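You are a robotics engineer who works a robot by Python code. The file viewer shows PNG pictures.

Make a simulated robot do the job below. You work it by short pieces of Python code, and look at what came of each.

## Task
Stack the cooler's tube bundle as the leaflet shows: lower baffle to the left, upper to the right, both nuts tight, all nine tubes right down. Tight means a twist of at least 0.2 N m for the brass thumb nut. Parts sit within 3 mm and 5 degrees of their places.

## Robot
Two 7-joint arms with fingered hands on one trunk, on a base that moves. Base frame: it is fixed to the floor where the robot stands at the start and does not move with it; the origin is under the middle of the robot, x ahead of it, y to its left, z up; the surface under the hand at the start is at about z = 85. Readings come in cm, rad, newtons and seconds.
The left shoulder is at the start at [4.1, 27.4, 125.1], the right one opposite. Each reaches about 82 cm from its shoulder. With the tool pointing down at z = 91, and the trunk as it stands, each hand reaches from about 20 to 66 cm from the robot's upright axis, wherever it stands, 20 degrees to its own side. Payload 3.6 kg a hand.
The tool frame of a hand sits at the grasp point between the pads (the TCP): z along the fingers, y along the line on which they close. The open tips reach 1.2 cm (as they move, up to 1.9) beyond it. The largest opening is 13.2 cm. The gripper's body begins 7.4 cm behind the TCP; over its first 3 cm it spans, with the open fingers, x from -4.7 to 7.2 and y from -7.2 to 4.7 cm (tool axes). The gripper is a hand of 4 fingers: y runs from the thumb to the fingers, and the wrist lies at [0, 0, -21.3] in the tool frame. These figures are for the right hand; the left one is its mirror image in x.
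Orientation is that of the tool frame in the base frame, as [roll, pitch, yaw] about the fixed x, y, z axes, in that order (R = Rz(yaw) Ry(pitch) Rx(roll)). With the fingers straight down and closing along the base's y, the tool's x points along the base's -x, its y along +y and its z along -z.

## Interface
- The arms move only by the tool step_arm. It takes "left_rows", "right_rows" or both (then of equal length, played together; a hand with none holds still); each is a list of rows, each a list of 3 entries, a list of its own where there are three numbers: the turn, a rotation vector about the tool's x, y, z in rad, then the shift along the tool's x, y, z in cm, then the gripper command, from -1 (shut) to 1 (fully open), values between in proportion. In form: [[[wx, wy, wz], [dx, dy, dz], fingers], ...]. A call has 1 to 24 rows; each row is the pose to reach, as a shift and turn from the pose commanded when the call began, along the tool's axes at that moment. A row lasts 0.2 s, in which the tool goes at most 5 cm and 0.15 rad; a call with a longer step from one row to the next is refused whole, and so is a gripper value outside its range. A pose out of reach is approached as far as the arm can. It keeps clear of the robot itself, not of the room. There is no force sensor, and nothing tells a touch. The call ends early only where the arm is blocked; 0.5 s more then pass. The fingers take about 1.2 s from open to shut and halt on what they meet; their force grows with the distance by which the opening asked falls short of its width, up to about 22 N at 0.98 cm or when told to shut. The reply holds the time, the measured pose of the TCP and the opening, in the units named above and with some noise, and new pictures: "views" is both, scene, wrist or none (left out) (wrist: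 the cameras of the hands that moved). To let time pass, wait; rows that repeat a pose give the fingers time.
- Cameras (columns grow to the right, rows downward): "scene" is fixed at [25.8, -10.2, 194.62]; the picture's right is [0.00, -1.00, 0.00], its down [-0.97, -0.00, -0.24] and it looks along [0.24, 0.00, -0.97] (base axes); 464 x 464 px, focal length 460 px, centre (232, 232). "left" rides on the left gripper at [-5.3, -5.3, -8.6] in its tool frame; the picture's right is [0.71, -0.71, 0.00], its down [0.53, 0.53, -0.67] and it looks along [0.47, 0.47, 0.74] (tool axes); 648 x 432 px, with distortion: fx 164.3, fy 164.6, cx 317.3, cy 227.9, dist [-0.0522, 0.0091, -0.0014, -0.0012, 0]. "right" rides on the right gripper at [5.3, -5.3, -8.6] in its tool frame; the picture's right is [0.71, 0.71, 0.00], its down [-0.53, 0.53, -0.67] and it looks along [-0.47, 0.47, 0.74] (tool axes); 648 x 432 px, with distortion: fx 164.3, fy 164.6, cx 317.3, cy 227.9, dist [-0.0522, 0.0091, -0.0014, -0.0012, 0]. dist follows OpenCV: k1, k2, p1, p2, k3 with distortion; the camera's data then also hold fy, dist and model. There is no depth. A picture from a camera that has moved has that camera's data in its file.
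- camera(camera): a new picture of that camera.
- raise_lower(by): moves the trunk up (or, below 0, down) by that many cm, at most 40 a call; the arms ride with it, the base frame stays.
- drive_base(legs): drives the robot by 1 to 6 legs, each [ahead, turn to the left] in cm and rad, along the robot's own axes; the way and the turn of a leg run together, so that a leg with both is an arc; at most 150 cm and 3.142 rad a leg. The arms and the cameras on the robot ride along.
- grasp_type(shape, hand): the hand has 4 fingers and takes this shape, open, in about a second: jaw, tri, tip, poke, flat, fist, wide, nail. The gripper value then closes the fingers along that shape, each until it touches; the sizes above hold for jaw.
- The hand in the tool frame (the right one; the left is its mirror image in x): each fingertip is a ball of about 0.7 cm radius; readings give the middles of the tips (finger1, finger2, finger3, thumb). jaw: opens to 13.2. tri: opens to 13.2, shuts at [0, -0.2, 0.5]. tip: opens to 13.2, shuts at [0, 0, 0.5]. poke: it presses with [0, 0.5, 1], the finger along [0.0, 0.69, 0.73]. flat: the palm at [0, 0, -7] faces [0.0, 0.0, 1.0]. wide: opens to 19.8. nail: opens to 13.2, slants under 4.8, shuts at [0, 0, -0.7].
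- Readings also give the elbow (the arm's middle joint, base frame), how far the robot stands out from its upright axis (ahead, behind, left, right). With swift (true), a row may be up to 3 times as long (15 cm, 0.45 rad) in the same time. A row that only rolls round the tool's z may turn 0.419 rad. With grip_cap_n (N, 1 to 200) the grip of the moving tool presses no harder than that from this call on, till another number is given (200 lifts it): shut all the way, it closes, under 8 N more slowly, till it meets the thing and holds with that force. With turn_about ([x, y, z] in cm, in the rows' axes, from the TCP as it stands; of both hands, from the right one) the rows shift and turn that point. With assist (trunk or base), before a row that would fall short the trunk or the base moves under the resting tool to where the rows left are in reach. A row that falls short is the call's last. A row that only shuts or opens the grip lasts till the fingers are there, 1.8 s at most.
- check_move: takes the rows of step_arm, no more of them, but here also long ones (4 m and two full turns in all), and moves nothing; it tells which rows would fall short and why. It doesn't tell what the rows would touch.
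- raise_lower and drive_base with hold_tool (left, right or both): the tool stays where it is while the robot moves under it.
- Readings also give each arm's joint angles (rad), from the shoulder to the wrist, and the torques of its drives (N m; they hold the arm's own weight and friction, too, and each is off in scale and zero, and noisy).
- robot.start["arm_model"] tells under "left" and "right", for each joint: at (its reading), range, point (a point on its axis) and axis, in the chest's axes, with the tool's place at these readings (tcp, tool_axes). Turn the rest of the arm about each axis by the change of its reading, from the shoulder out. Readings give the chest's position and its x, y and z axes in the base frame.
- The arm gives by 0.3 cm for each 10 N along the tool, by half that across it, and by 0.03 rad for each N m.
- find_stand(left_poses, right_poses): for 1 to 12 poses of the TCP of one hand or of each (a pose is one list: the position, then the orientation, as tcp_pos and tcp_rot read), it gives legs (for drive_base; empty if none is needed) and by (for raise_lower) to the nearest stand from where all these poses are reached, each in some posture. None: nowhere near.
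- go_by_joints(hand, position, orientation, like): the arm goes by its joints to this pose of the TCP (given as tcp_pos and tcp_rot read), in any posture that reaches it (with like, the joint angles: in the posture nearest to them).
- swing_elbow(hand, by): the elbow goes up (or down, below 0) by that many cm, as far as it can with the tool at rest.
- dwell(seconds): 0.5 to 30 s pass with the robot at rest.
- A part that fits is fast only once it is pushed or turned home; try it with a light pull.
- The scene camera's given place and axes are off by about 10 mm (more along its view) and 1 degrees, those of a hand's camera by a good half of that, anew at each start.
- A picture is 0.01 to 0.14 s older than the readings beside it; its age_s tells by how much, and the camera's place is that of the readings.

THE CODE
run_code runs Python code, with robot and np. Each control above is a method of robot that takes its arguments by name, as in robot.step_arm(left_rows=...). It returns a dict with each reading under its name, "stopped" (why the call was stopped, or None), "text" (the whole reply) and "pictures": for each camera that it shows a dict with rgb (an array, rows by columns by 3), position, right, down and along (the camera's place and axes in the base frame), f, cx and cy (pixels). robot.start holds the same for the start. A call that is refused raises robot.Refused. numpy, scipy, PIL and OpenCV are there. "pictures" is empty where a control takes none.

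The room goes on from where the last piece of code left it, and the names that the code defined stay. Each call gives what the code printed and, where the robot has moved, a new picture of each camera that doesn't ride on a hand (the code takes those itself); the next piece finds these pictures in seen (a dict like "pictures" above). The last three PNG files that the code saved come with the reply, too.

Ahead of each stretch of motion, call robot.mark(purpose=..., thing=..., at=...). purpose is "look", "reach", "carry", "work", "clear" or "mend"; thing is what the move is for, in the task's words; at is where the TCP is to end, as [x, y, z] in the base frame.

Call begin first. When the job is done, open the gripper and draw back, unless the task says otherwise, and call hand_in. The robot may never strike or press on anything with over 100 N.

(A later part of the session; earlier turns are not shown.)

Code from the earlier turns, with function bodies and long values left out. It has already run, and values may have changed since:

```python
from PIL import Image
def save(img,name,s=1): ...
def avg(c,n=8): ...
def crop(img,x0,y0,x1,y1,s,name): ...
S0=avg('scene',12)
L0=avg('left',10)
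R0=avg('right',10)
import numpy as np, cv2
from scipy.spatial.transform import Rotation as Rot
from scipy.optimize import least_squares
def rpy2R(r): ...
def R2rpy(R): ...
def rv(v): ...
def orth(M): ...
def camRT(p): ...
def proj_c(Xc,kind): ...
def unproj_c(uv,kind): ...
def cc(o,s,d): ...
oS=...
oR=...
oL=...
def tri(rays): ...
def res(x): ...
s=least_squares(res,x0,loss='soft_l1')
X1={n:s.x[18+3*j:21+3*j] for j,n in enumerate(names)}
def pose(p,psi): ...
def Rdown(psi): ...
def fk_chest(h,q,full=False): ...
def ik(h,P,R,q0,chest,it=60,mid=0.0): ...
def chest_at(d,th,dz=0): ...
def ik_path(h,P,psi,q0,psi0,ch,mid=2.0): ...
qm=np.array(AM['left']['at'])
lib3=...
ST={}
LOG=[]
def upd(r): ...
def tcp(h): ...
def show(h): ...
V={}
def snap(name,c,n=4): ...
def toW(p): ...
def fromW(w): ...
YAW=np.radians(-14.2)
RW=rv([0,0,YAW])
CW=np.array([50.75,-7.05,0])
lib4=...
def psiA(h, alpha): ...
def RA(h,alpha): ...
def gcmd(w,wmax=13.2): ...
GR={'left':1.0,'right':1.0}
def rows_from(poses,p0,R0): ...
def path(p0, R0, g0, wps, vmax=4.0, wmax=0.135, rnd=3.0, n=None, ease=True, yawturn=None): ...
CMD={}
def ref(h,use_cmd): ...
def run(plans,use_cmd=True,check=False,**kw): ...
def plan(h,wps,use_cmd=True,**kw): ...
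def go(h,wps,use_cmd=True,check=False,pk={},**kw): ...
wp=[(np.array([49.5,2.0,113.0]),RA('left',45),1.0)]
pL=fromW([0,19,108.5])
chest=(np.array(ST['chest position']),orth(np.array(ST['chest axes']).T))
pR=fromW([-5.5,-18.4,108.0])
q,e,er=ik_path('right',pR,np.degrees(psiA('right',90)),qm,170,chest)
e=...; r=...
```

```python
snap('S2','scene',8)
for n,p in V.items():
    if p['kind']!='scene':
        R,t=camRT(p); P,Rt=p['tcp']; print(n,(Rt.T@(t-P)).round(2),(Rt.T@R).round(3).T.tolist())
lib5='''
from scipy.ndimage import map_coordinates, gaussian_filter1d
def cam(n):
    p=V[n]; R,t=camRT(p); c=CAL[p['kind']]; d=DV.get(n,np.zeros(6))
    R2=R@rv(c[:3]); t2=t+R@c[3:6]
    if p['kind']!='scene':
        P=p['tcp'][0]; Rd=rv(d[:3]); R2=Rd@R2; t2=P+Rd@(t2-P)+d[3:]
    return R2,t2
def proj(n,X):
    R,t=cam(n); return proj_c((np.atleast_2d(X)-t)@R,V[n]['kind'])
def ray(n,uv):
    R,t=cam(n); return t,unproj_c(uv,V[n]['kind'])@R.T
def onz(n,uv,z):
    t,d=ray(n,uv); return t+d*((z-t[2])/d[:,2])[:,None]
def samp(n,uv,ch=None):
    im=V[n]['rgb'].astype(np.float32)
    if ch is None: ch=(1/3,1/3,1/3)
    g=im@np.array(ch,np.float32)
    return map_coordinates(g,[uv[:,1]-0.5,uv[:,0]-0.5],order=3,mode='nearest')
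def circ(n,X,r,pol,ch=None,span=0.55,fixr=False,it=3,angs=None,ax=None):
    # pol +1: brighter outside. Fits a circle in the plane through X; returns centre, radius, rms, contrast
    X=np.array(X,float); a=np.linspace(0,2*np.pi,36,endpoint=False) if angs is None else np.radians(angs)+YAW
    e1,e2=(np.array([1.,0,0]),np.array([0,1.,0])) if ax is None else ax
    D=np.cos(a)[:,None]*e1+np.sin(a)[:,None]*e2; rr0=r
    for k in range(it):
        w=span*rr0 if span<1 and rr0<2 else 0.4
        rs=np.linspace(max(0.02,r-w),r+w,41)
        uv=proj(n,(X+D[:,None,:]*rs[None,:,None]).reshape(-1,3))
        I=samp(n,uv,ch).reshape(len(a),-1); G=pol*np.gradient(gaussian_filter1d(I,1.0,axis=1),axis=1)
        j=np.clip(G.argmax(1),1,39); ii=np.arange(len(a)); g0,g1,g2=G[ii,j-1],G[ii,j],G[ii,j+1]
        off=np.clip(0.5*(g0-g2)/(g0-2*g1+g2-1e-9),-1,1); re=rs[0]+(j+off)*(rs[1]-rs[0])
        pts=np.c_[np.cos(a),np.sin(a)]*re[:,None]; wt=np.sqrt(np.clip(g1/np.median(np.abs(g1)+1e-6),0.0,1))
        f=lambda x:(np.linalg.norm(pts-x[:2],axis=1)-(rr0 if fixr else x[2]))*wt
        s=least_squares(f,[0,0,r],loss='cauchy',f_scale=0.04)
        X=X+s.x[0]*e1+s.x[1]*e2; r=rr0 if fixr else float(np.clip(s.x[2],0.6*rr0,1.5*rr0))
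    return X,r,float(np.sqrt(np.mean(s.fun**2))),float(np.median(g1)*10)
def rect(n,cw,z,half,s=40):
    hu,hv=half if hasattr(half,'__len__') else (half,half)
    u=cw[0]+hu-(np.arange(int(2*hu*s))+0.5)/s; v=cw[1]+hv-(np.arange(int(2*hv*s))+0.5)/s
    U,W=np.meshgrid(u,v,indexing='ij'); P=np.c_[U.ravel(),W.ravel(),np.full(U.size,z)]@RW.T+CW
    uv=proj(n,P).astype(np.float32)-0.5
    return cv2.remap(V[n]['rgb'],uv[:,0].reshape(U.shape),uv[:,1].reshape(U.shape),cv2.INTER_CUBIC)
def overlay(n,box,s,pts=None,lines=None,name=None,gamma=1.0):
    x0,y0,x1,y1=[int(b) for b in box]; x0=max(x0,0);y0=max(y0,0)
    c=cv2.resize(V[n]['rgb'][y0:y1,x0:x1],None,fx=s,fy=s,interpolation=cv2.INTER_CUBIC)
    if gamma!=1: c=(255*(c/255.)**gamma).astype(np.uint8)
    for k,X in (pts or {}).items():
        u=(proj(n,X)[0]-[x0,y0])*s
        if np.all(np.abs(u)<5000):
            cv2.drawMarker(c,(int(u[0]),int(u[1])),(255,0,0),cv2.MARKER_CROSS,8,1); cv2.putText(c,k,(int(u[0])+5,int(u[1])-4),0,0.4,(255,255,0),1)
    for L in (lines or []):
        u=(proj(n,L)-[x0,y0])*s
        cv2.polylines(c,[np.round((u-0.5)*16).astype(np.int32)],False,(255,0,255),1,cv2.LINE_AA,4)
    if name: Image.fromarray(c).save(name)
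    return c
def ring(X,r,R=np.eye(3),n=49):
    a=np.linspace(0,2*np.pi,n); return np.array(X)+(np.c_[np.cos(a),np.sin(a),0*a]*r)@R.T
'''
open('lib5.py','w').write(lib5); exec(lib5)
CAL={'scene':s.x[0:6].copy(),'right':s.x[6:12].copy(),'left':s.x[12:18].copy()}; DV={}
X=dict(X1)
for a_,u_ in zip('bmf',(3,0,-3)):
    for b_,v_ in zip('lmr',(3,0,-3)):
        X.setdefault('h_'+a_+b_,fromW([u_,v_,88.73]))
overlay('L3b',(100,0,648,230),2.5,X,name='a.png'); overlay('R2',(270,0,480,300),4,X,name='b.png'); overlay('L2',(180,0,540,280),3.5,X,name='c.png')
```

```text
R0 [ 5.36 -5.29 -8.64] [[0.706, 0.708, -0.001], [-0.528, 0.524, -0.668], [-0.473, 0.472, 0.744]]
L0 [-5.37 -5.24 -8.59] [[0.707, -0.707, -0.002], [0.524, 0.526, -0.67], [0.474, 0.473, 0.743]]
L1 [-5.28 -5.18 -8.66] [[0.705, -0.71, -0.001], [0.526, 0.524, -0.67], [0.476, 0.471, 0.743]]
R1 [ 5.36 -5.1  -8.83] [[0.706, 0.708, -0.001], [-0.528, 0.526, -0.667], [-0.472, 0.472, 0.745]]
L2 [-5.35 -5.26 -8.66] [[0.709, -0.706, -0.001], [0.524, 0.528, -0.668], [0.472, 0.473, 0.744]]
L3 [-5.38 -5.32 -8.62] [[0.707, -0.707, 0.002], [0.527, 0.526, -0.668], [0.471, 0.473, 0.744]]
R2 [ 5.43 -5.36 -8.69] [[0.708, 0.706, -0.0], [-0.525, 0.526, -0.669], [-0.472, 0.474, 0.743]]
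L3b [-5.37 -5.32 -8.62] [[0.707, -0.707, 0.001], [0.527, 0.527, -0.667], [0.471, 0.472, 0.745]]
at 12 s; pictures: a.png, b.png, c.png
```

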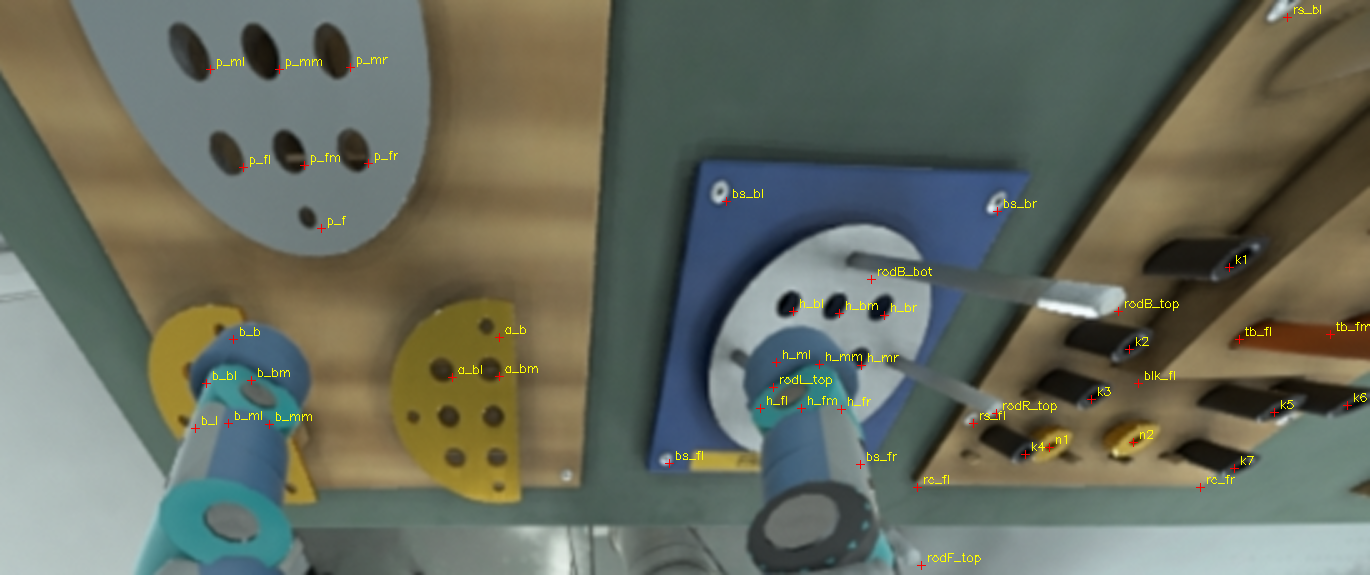

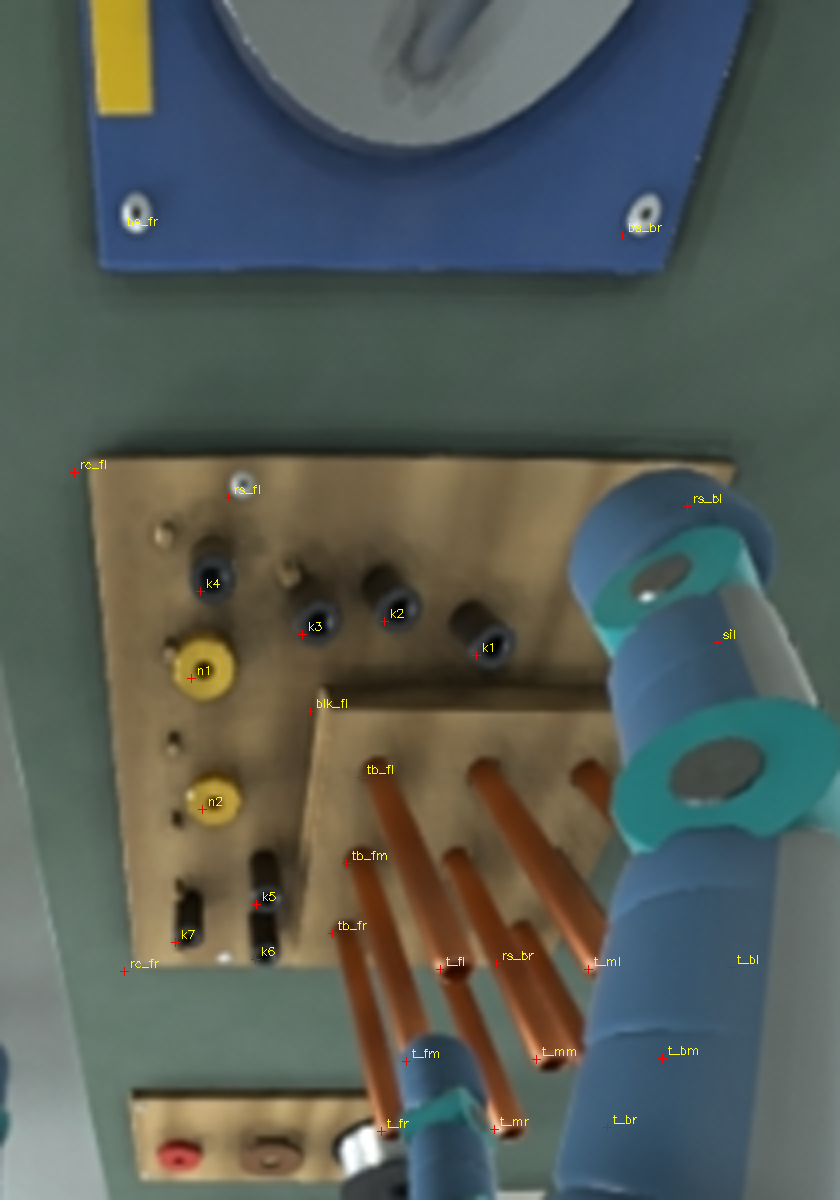

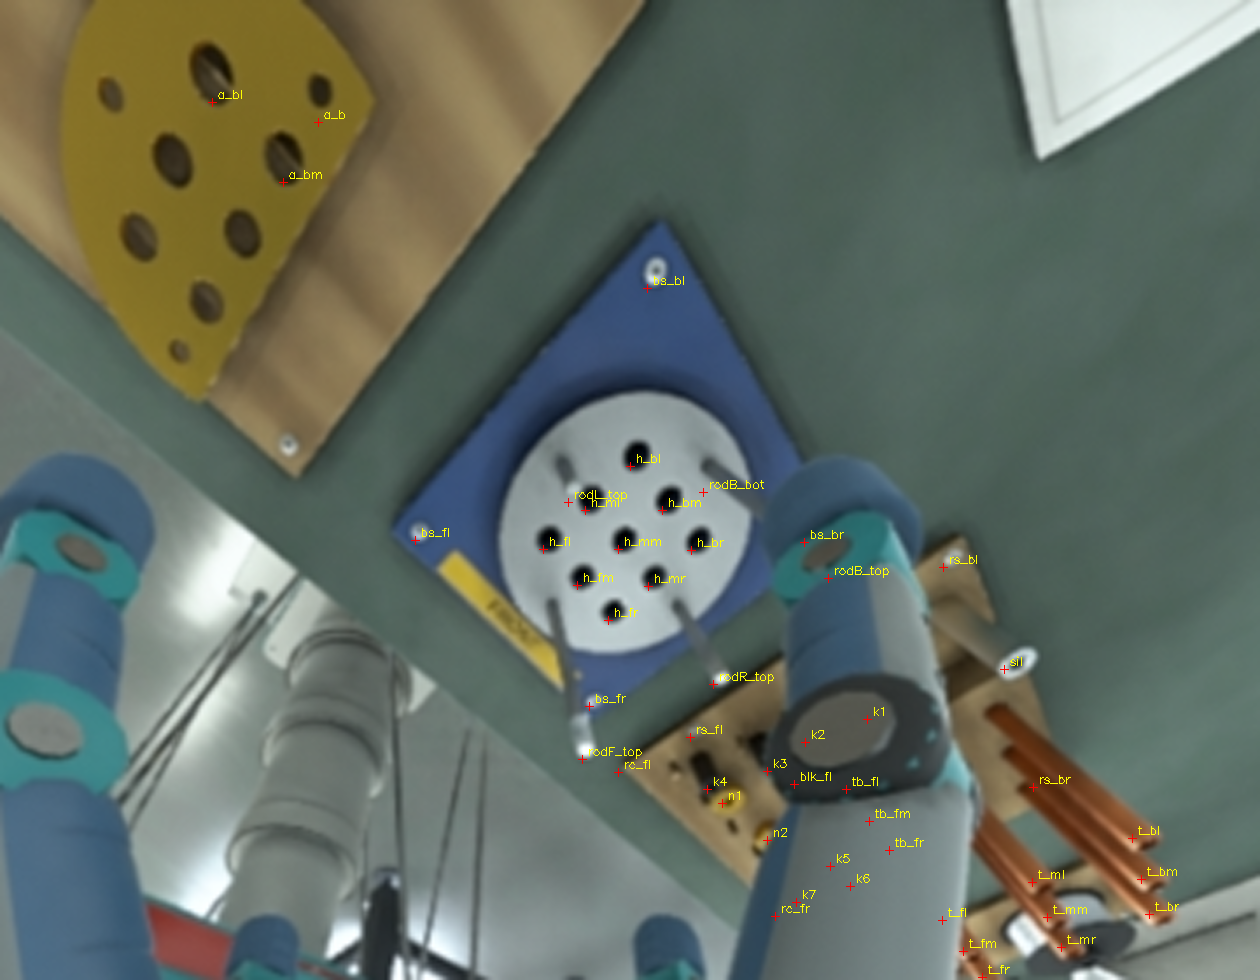

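```python
OBS={'S0':dict(oS),'R0':dict(oR),'L0':dict(oL)}
for n in OBS:
    for k in list(OBS[n]):
        if k.endswith('_bot'): del OBS[n][k]
OBS['L3b']=cc((100,0),2.5,dict(p_ml=(189,52),p_mm=(260,52),p_mr=(333,52),p_fl=(226,152),p_fm=(289,151),p_fr=(353,150),p_f=(308,217),a_b=(486,326),a_bl=(442,369),a_bm=(489,368),a_l=(413,417),a_ml=(448,416),a_mm=(493,415),a_fl=(454,457),a_fm=(496,457),a_f=(498,487),
  bs_bl=(720,192),bs_br=(996,203),bs_fl=(665,459),h_bl=(788,304),h_bm=(835,305),h_br=(880,307),k1=(1238,259),k2=(1133,344),k3=(1094,393),k4=(1026,450),k5=(1279,408),k7=(1238,464),n2=(1136,439),rc_fl=(914,484),ls_fr=(566,475),rodB_top=(1118,299),rodR_top=(996,410),b_b=(219,329)))
OBS['R2']=cc((270,0),4,dict(bs_fr=(136,213),bs_br=(644,214),rs_fl=(242,484),rc_fl=(88,459),k4=(212,577),k3=(317,622),k2=(397,607),k1=(492,648),n1=(204,669),n2=(213,801),k5=(265,893),k7=(188,936),t_fl=(455,972),t_mm=(550,1061),t_mr=(509,1131),blk_fl=(324,707),rs_fr=(225,958)))
OBS['L2']=cc((180,0),3.5,dict(a_b=(320,90),a_bl=(212,71),a_l=(111,94),a_ml=(172,160),a_bm=(284,158),a_mm=(242,233),a_fl=(139,237),a_fm=(206,301),a_f=(179,350),ls_fr=(288,444),bs_bl=(656,270),bs_fl=(419,532),h_bl=(637,456),h_bm=(669,500),h_br=(700,541),h_mm=(625,540),h_mr=(655,578),h_fl=(549,540),h_fm=(583,577),h_fr=(613,611),sil=(1017,662),rodR_top=(721,680),rodF_top=(587,752),rodL_top=(574,491),n1=(726,801)))
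OBS['L1']=cc((0,0),2,dict(bs_br=(549,129),bs_fr=(651,265),bs_bl=(462,249),bs_fl=(563,346),h_br=(551,216),h_bm=(534,236),h_bl=(518,256),h_mm=(555,258),h_ml=(538,276),h_fr=(590,261),h_fm=(573,279),h_fl=(556,296),k1=(667,16),k2=(683,87),k3=(707,119),k4=(715,176),n1=(749,147),n2=(811,80),rs_fl=(684,186),k7=(916,8),rc_fl=(706,237),ls_br=(348,225),ls_fr=(540,385)))
OBS['R1']=cc((0,0),2,dict(rs_fr=(626,237),rs_br=(531,334),k7=(670,262),k6=(632,278),k5=(656,303),n2=(694,315),n1=(724,349),sil=(642,454),t_fr=(608,356),t_mr=(574,385),t_br=(545,409),t_bl=(605,457),t_bm=(577,435),t_fl=(668,416),t_ml=(636,438),bs_fr=(780,401),bs_br=(697,452),bs_fl=(815,459),rc_fr=(662,192),rc_fl=(773,364)))
SIG={}
lib6='''
GRID={a+b:(u,v) for a,u in zip('bmf',(1,0,-1)) for b,v in zip('lmr',(1,0,-1))}
def BA(verbose=True,sp=0.04,sr=0.0012,fixX=()):
    from scipy.sparse import lil_matrix
    vs=list(OBS); cnt={}
    for n in vs:
        for k in OBS[n]: cnt[k]=cnt.get(k,0)+1
    names=[k for k in cnt if cnt[k]>=2 or k[:2] in('h_','p_','a_','b_')]
    for k in names:
        if k not in X:
            if cnt[k]>=2: X[k]=tri([(lambda t,d:(t,d[0]))(*ray(n,OBS[n][k])) for n in vs if k in OBS[n]])
            else:
                n=[n for n in vs if k in OBS[n]][0]; X[k]=onz(n,OBS[n][k],np.mean([X[j][2] for j in X if j[:2]==k[:2]]))[0]
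    hv=[n for n in vs if V[n]['kind']!='scene']; kinds=['scene','right','left']
    ix={k:i for i,k in enumerate(names)}; o1=18; o2=o1+6*len(hv)
    OB={n:([ix[k] for k in OBS[n] if k in ix],np.array([OBS[n][k] for k in OBS[n] if k in ix]),np.array([SIG.get((n,k),0.5) for k in OBS[n] if k in ix])) for n in vs}
    grs=[[ix[k] for k in names if f(k)] for f in (lambda k:k[:2]=='t_',lambda k:k[0]=='k',lambda k:k[:2]=='p_',lambda k:k[:2]=='h_',lambda k:k[:2] in('a_','b_'),lambda k:k[:3]=='bs_',lambda k:k[:3] in('rs_','ls_'),lambda k:k[:3]=='rc_',lambda k:k in('n1','n2'),lambda k:k in('rodB_top','rodF_top'))]
    grids=[[(ix[k],GRID[k[2:]]) for k in names if k[:2]==g and k[2:] in GRID] for g in('h_','p_','a_','b_')]
    def unpack(x):
        for i,k in enumerate(kinds): CAL[k]=x[6*i:6*i+6]
        for i,n in enumerate(hv): DV[n]=x[o1+6*i:o1+6*i+6]
        return x[o2:].reshape(-1,3)
    def res(x):
        P=unpack(x); r=[]
        for k in kinds:
            a,b=(0.012,0.8) if k=='scene' else (0.008,0.45); r+=[CAL[k][:3]/a,CAL[k][3:]/b]
        for n in hv:
            m=3 if n in('R1','L1') else 1; r+=[DV[n][:3]/sr/m,DV[n][3:]/sp/m]
        for n in vs:
            i,uv,sg=OB[n]
            if len(i):
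                e=((proj(n,P[i])-uv)/sg[:,None]).ravel(); r.append(np.sign(e)*np.sqrt(2*4*(np.sqrt(1+e*e/4)-1)))
        for g in grs:
            if len(g)>1: r.append((P[g,2]-P[g,2].mean())/0.015)
        for g in grids:
            if len(g)>2:
                z=np.array([P[i,0]+1j*P[i,1] for i,_ in g]); w=np.array([u+1j*v for _,(u,v) in g]); z=z-z.mean(); w=w-w.mean()
                a=np.vdot(w,z)/np.vdot(w,w)
                if PITCH: a=a/abs(a)*PITCH
                e=(z-a*w)/0.015; r+=[e.real,e.imag]
        return np.concatenate(r)
    x0=np.concatenate([CAL[k] for k in kinds]+[DV.get(n,np.zeros(6)) for n in hv]+[X[k] for k in names])
    s=least_squares(res,x0,max_nfev=25,x_scale='jac'); P=unpack(s.x.copy())
    for k in names: X[k]=P[ix[k]].copy()
    C=np.linalg.pinv(s.jac.T@s.jac); sd=np.sqrt(np.diag(C))
    if verbose:
        print('rms',np.sqrt(np.mean(s.fun**2)))
        for i,k in enumerate(kinds): print(k,CAL[k].round(4),'+-',sd[6*i:6*i+6].round(4))
        for n in vs:
            i,uv,sg=OB[n]
            if len(i): 
                e=np.linalg.norm(proj(n,P[i])-uv,axis=1); print(n,len(i),'med px %.2f'%np.median(e),[(names[i[j]],round(e[j],1)) for j in np.where(e>3.5*sg)[0]],DV[n].round(3) if n in DV else '')
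    return {k:sd[o2+3*ix[k]:o2+3*ix[k]+3] for k in names}
def gridfit(pre):
    ks=[k for k in X if k[:2]==pre and k[2:] in GRID]
    z=np.array([X[k][0]+1j*X[k][1] for k in ks]); w=np.array([GRID[k[2:]][0]+1j*GRID[k[2:]][1] for k in ks])
    a=np.vdot(w-w.mean(),z-z.mean())/np.vdot(w-w.mean(),w-w.mean()); c=z.mean()-a*w.mean()
    return np.array([c.real,c.imag,np.mean([X[k][2] for k in ks])]),abs(a),np.degrees(np.angle(a))
'''
open('lib6.py','w').write(lib6); exec(lib6); PITCH=None
import time; t0=time.time()
SD=BA(); print(time.time()-t0)
for pre in('h_','p_','a_','b_','t_'): print(pre,gridfit(pre))
for k in sorted(SD):
    if k[:2] not in('h_','t_'): print(k,toW(X[k]).round(2),SD[k].round(2))
```

```text
rms 0.4408551096844386
scene [ 0.0133 -0.0093  0.0086  0.4309  1.1466 -1.3897] +- [0.0033 0.0035 0.0019 0.4001 0.3642 0.3131]
right [ 0.0098 -0.0081 -0.0038 -0.2753  0.2609  0.5074] +- [0.0023 0.0025 0.0025 0.1072 0.217  0.2269]
left [-0.0005  0.0022 -0.001   0.3311 -0.1739  0.0282] +- [0.0024 0.0018 0.0016 0.0729 0.2186 0.2342]
S0 58 med px 0.18 [] 
R0 45 med px 0.23 [] [-0.     0.     0.     0.011 -0.003  0.019]
L0 39 med px 0.15 [] [ 0.    -0.     0.     0.003  0.02   0.007]
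L3b 34 med px 0.23 [] [-0.001  0.    -0.    -0.018 -0.034  0.021]
R2 17 med px 0.27 [] [-0.    -0.    -0.     0.004 -0.007 -0.009]
L2 25 med px 0.21 [] [ 0.001 -0.     0.     0.011  0.028 -0.023]
L1 23 med px 0.32 [] [-0.002  0.002 -0.002 -0.001  0.01  -0.057]
R1 20 med px 0.28 [] [-0.    -0.001 -0.002 -0.064 -0.025 -0.107]
3.260314702987671
h_ (array([51.28122022, -6.75002745, 88.12309759]), np.float64(3.0049656758617367), np.float64(-13.989293027704878))
p_ (array([70.68897623, 19.27379716, 90.53356581]), np.float64(3.0018406377494373), np.float64(-14.273634303347594))
a_ (array([53.11718677, 14.95046539, 89.73433926]), np.float64(3.0205019049847377), np.float64(-14.208278708478822))
b_ (array([57.04051925, 30.47580145, 89.73426554]), np.float64(3.008535219290005), np.float64(-14.018417064727428))
t_ (array([ 50.29065652, -39.47493552, 101.88310922]), np.float64(4.96104929844292), np.float64(-13.943505773173529))
a_b [ 2.29 21.92 89.73] [0.08 0.08 0.32]
a_bl [-8.000e-02  2.493e+01  8.973e+01] [0.08 0.08 0.32]
a_bm [-8.000e-02  2.191e+01  8.973e+01] [0.07 0.07 0.32]
a_f [-8.54 21.95 89.73] [0.1  0.09 0.32]
a_fl [-6.12 24.93 89.73] [0.09 0.08 0.32]
a_fm [-6.12 21.91 89.73] [0.08 0.08 0.32]
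a_l [-3.14 27.31 89.73] [0.09 0.09 0.32]
a_ml [-3.1  24.93 89.74] [0.08 0.08 0.32]
a_mm [-3.1  21.91 89.73] [0.08 0.07 0.32]
b_b [ 2.35 38.   89.73] [0.11 0.13 0.32]
b_bl [-0.11 40.94 89.73] [0.12 0.13 0.32]
b_bm [-0.1  37.93 89.73] [0.12 0.12 0.32]
b_fl [-6.13 40.92 89.73] [0.13 0.13 0.32]
b_fm [-6.12 37.91 89.73] [0.12 0.13 0.32]
b_l [-3.14 43.37 89.73] [0.14 0.16 0.32]
b_ml [-3.12 40.93 89.73] [0.11 0.12 0.32]
b_mm [-3.11 37.92 89.73] [0.11 0.11 0.32]
blk_fl [ -0.24 -23.51  88.95] [0.09 0.1  0.37]
bs_bl [ 8.6   8.63 86.62] [0.07 0.07 0.31]
bs_br [ 8.62 -7.69 86.62] [0.06 0.06 0.31]
bs_fl [-7.82  8.61 86.62] [0.07 0.07 0.31]
bs_fr [-7.79 -7.81 86.62] [0.06 0.06 0.31]
k1 [  6.22 -20.66  89.49] [0.06 0.06 0.31]
k2 [  2.13 -19.29  89.49] [0.06 0.06 0.31]
k3 [ -0.99 -19.8   89.49] [0.06 0.06 0.31]
k4 [ -5.16 -18.16  89.49] [0.06 0.05 0.31]
k5 [ -2.07 -33.94  89.49] [0.07 0.07 0.31]
k6 [ -1.81 -38.18  89.49] [0.09 0.09 0.31]
k7 [ -6.39 -36.69  89.49] [0.07 0.07 0.31]
ls_bl [19.11 44.33 86.43] [0.18 0.17 0.33]
ls_br [19.12 16.67 86.43] [0.13 0.13 0.33]
ls_fr [-9.46 16.58 86.43] [0.11 0.09 0.33]
n1 [ -5.53 -22.32  87.73] [0.06 0.06 0.32]
n2 [ -4.95 -29.13  87.73] [0.06 0.07 0.32]
p_b [18.25 30.42 90.53] [0.12 0.13 0.34]
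p_bl [15.88 33.41 90.53] [0.12 0.11 0.34]
p_bm [15.87 30.41 90.53] [0.11 0.11 0.34]
p_br [15.87 27.41 90.53] [0.11 0.1  0.34]
p_f [ 7.47 30.38 90.53] [0.1  0.11 0.34]
p_fl [ 9.88 33.42 90.53] [0.1  0.11 0.34]
p_fm [ 9.87 30.41 90.53] [0.1  0.1  0.34]
p_fr [ 9.87 27.41 90.53] [0.09 0.1  0.34]
p_ml [12.88 33.41 90.53] [0.11 0.11 0.34]
p_mm [12.87 30.41 90.53] [0.1  0.1  0.34]
p_mr [12.86 27.41 90.53] [0.1  0.1  0.34]
rc_fl [-10.03 -14.62  86.11] [0.06 0.06 0.33]
rc_fr [ -9.88 -42.44  86.11] [0.09 0.09 0.33]
rodB_top [  5.92   0.39 102.52] [0.07 0.09 0.31]
rodF_top [ -4.93   0.26 102.52] [0.07 0.07 0.31]
rodL_top [ 0.35  5.72 92.92] [0.07 0.08 0.34]
rodR_top [ 0.38 -4.98 96.75] [0.06 0.07 0.31]
rs_bl [ 14.58 -15.37  86.43] [0.14 0.12 0.33]
rs_br [ 14.56 -41.57  86.43] [0.14 0.11 0.33]
rs_fl [ -4.03 -15.46  86.43] [0.06 0.06 0.33]
rs_fr [ -3.86 -41.7   86.43] [0.11 0.12 0.33]
sil [ 13.   -18.5   93.48] [0.09 0.09 0.33]
tb_fl [  2.48 -26.51  89.13] [0.16 0.1  0.49]
tb_fm [  2.51 -31.49  89.17] [0.16 0.11 0.51]
tb_fr [  2.51 -36.49  89.13] [0.16 0.12 0.54]
at 12 s; pictures: none, as the robot has not moved
```

```python
def camtool(h):
    # camera in the tool frame
    sx=1 if h=='right' else -1
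    t=np.array([5.36*sx,-5.31,-8.64]); 
    R=np.array([[0.7071,0.7071*sx,0],[-0.526*sx,0.526,-0.6683],[-0.4726*sx,0.4726,0.7439]]).T
    R=orth(R); c=CAL[h]
    return R@rv(c[:3]),t+R@c[3:6]
for h in('right','left'): print(h,camtool(h)[1].round(2))
def sil_sphere(n,C,r):
    R,t=cam(n); d=C-t; L=np.linalg.norm(d); d/=L
    e1=np.cross(d,[0.3,0.2,1]); e1/=np.linalg.norm(e1); e2=np.cross(d,e1)
    return ring(C-d*r*r/L,r*np.sqrt(1-r*r/L/L),np.c_[e1,e2,d])
def tipsW(n):
    P,R=V[n]['tcp']; return P+V[n]['tips']@R.T
overlay('R1',(150,100,500,400),4,lines=[sil_sphere('R1',c,0.7) for c in tipsW('R1')],name='a.png')
overlay('L2',(140,110,490,410),4,lines=[sil_sphere('L2',c,0.7) for c in tipsW('L2')],name='b.png')
overlay('L3b',(500,60,648,340),5,lines=[sil_sphere('L3b',c,0.7) for c in tipsW('R2')],name='c.png');
```

```text
right [ 4.79 -5.13 -8.44]
left [-5.2  -5.62 -8.5 ]
at 12 s; pictures: a.png, b.png, c.png
```

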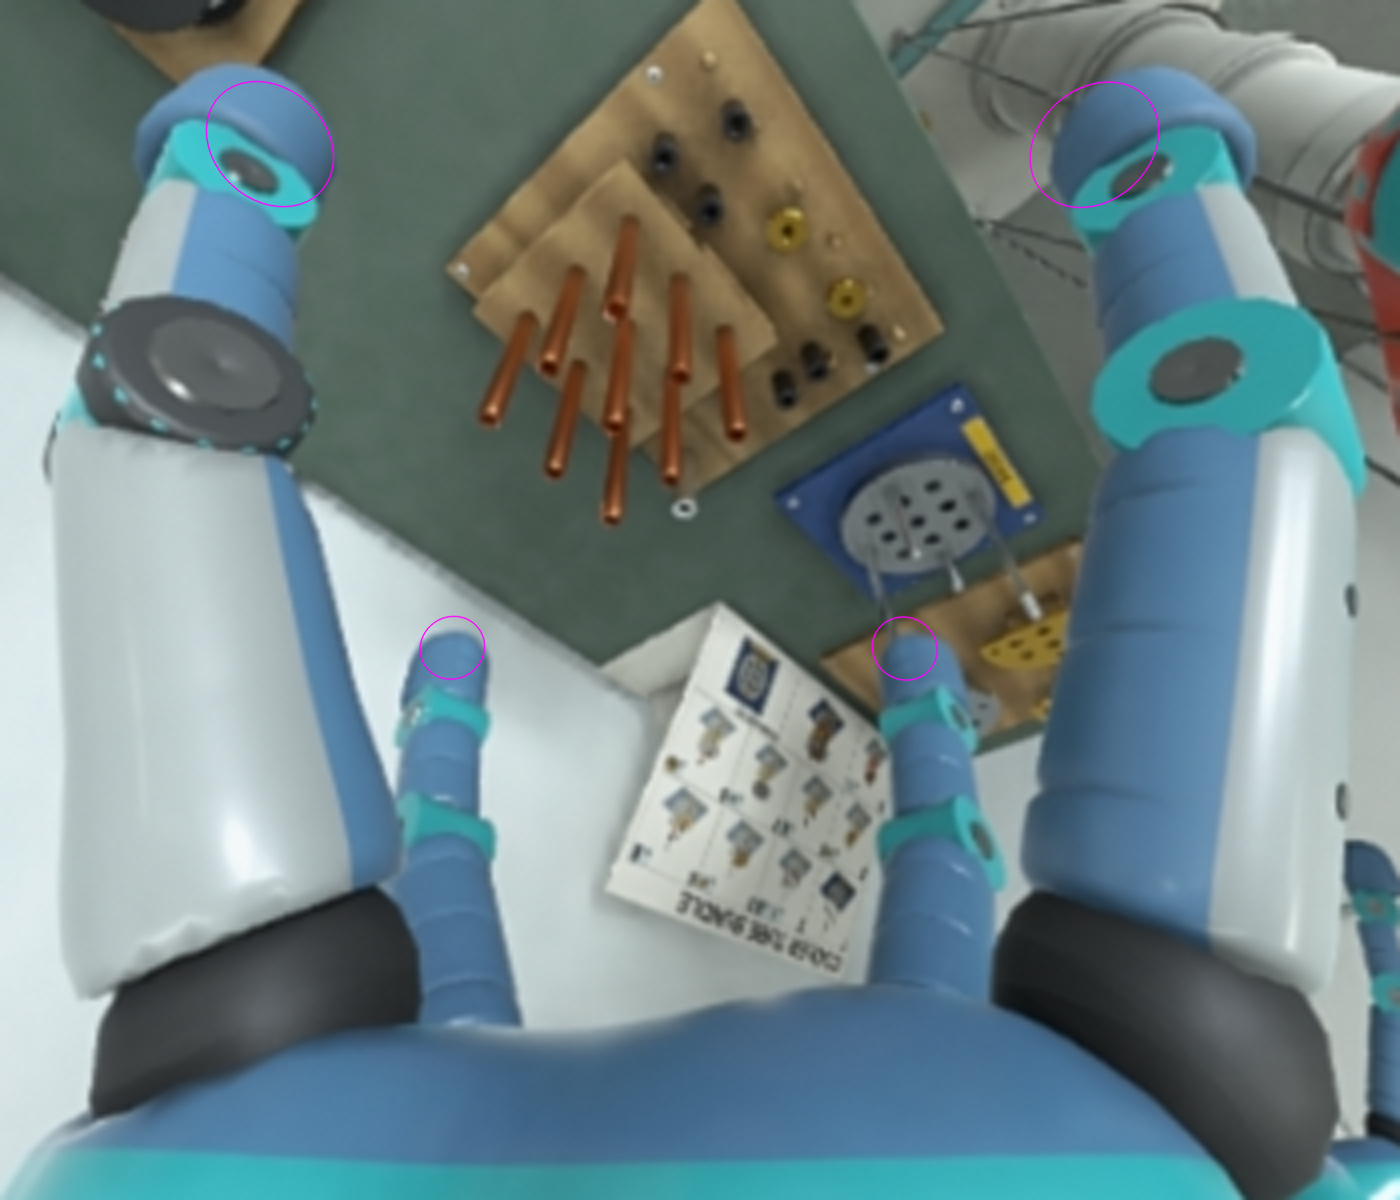

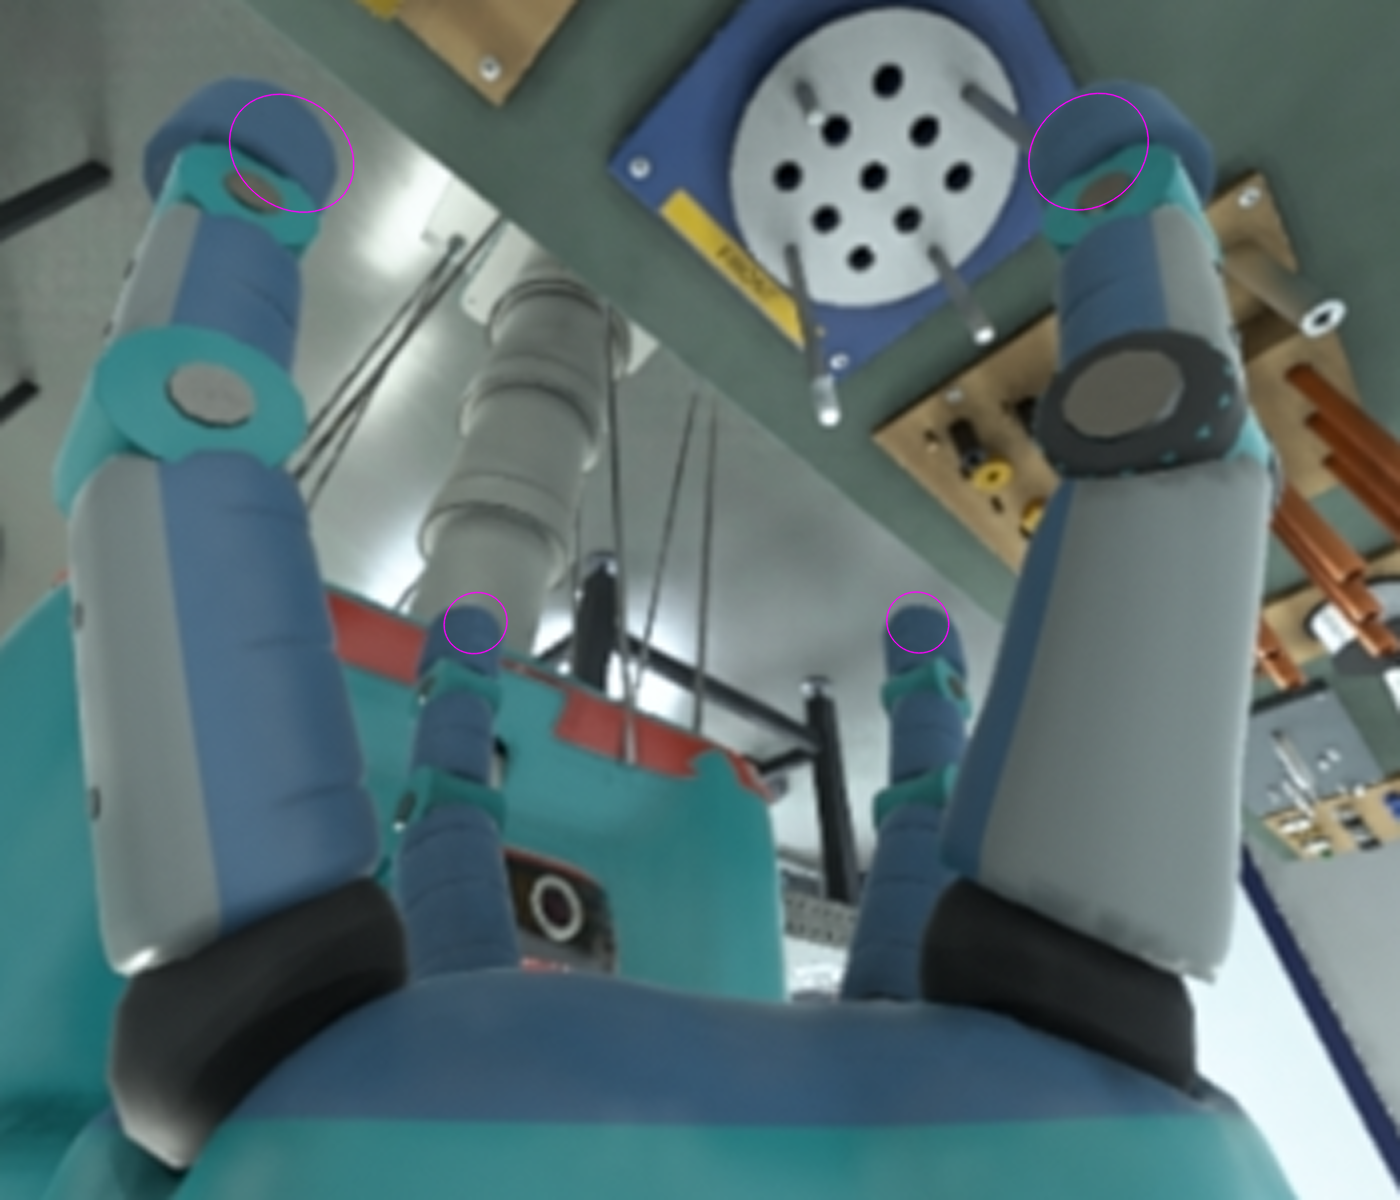

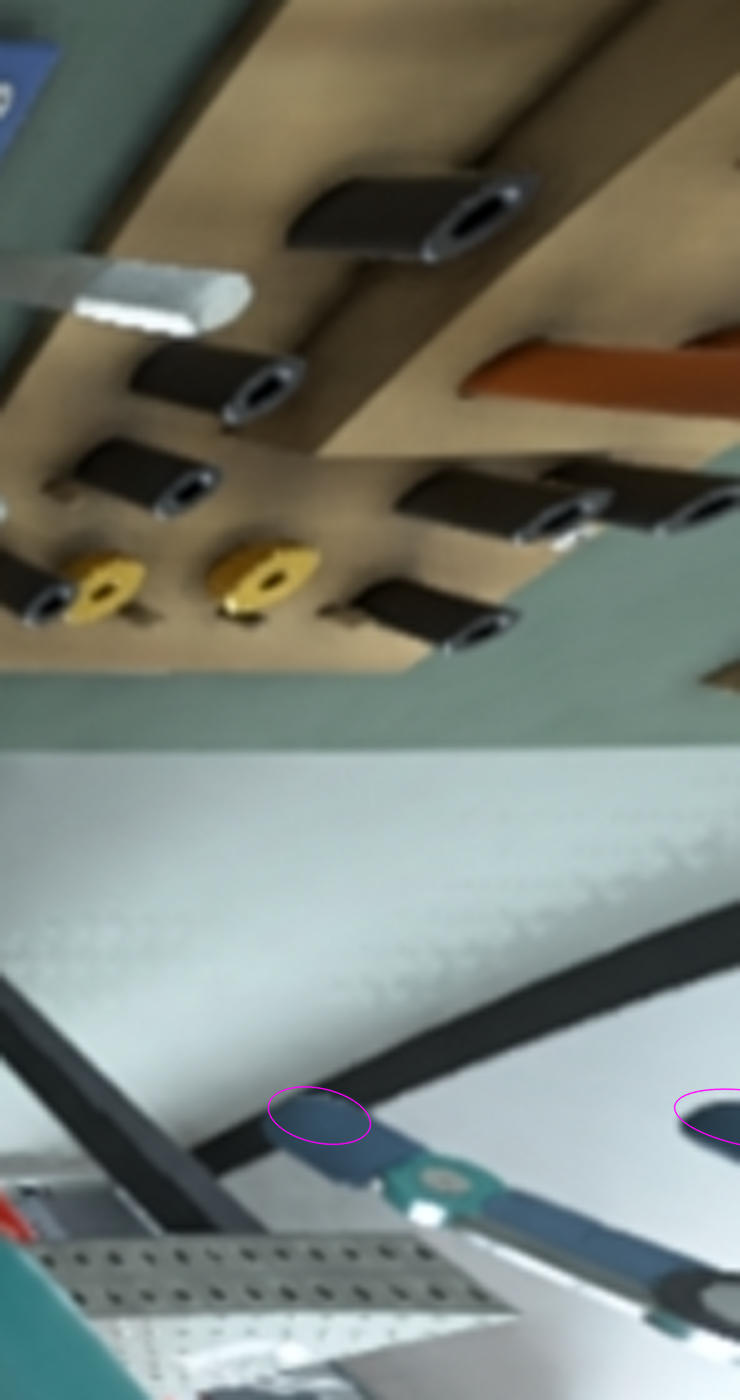

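```python
YAW=np.radians(-14.1); RW=rv([0,0,YAW]); CW=np.array([51.28,-6.75,0])
robot.mark(purpose='reach',thing='black spacer',at=[float(X['k4'][0]),float(X['k4'][1]),89.3])
go('right',[(np.r_[X['k4'][:2],94.5],RA('right',90),gcmd(3.6))])
print(ST['right_fingertips'])
snap('R3','right',6); snap('L4','left',6)
overlay('R3',(0,0,648,432),2,{k:X[k] for k in X if k[0] in'knrs'},lines=[sil_sphere('R3',c,0.7) for c in tipsW('R3')],name='a.png')
overlay('L4',(420,0,648,300),4,lines=[sil_sphere('L4',c,0.7) for c in tipsW('R3')],name='b.png');
```

```text
right tcp [ 41.3  -23.41  94.43] work [ -5.62 -18.59  94.43] psi -149.3 zaxis [-8.0e-04  1.4e-03 -1.0e+00] w 5.55 q [1.234, 0.941, -1.36, 2.211, -1.78, 1.433, -0.745] t 13.5 stopped None
   meas-cmd [ 0.016 -0.017 -0.07 ] [ 0.0011  0.0011 -0.0043]
[[2.93, 0.08, 0.58], [-0.04, 3.01, 0.59], [-2.97, 0.03, 0.57], [-0.03, -4.04, 0.45]]
at 14 s; pictures: scene, a.png, b.png
```

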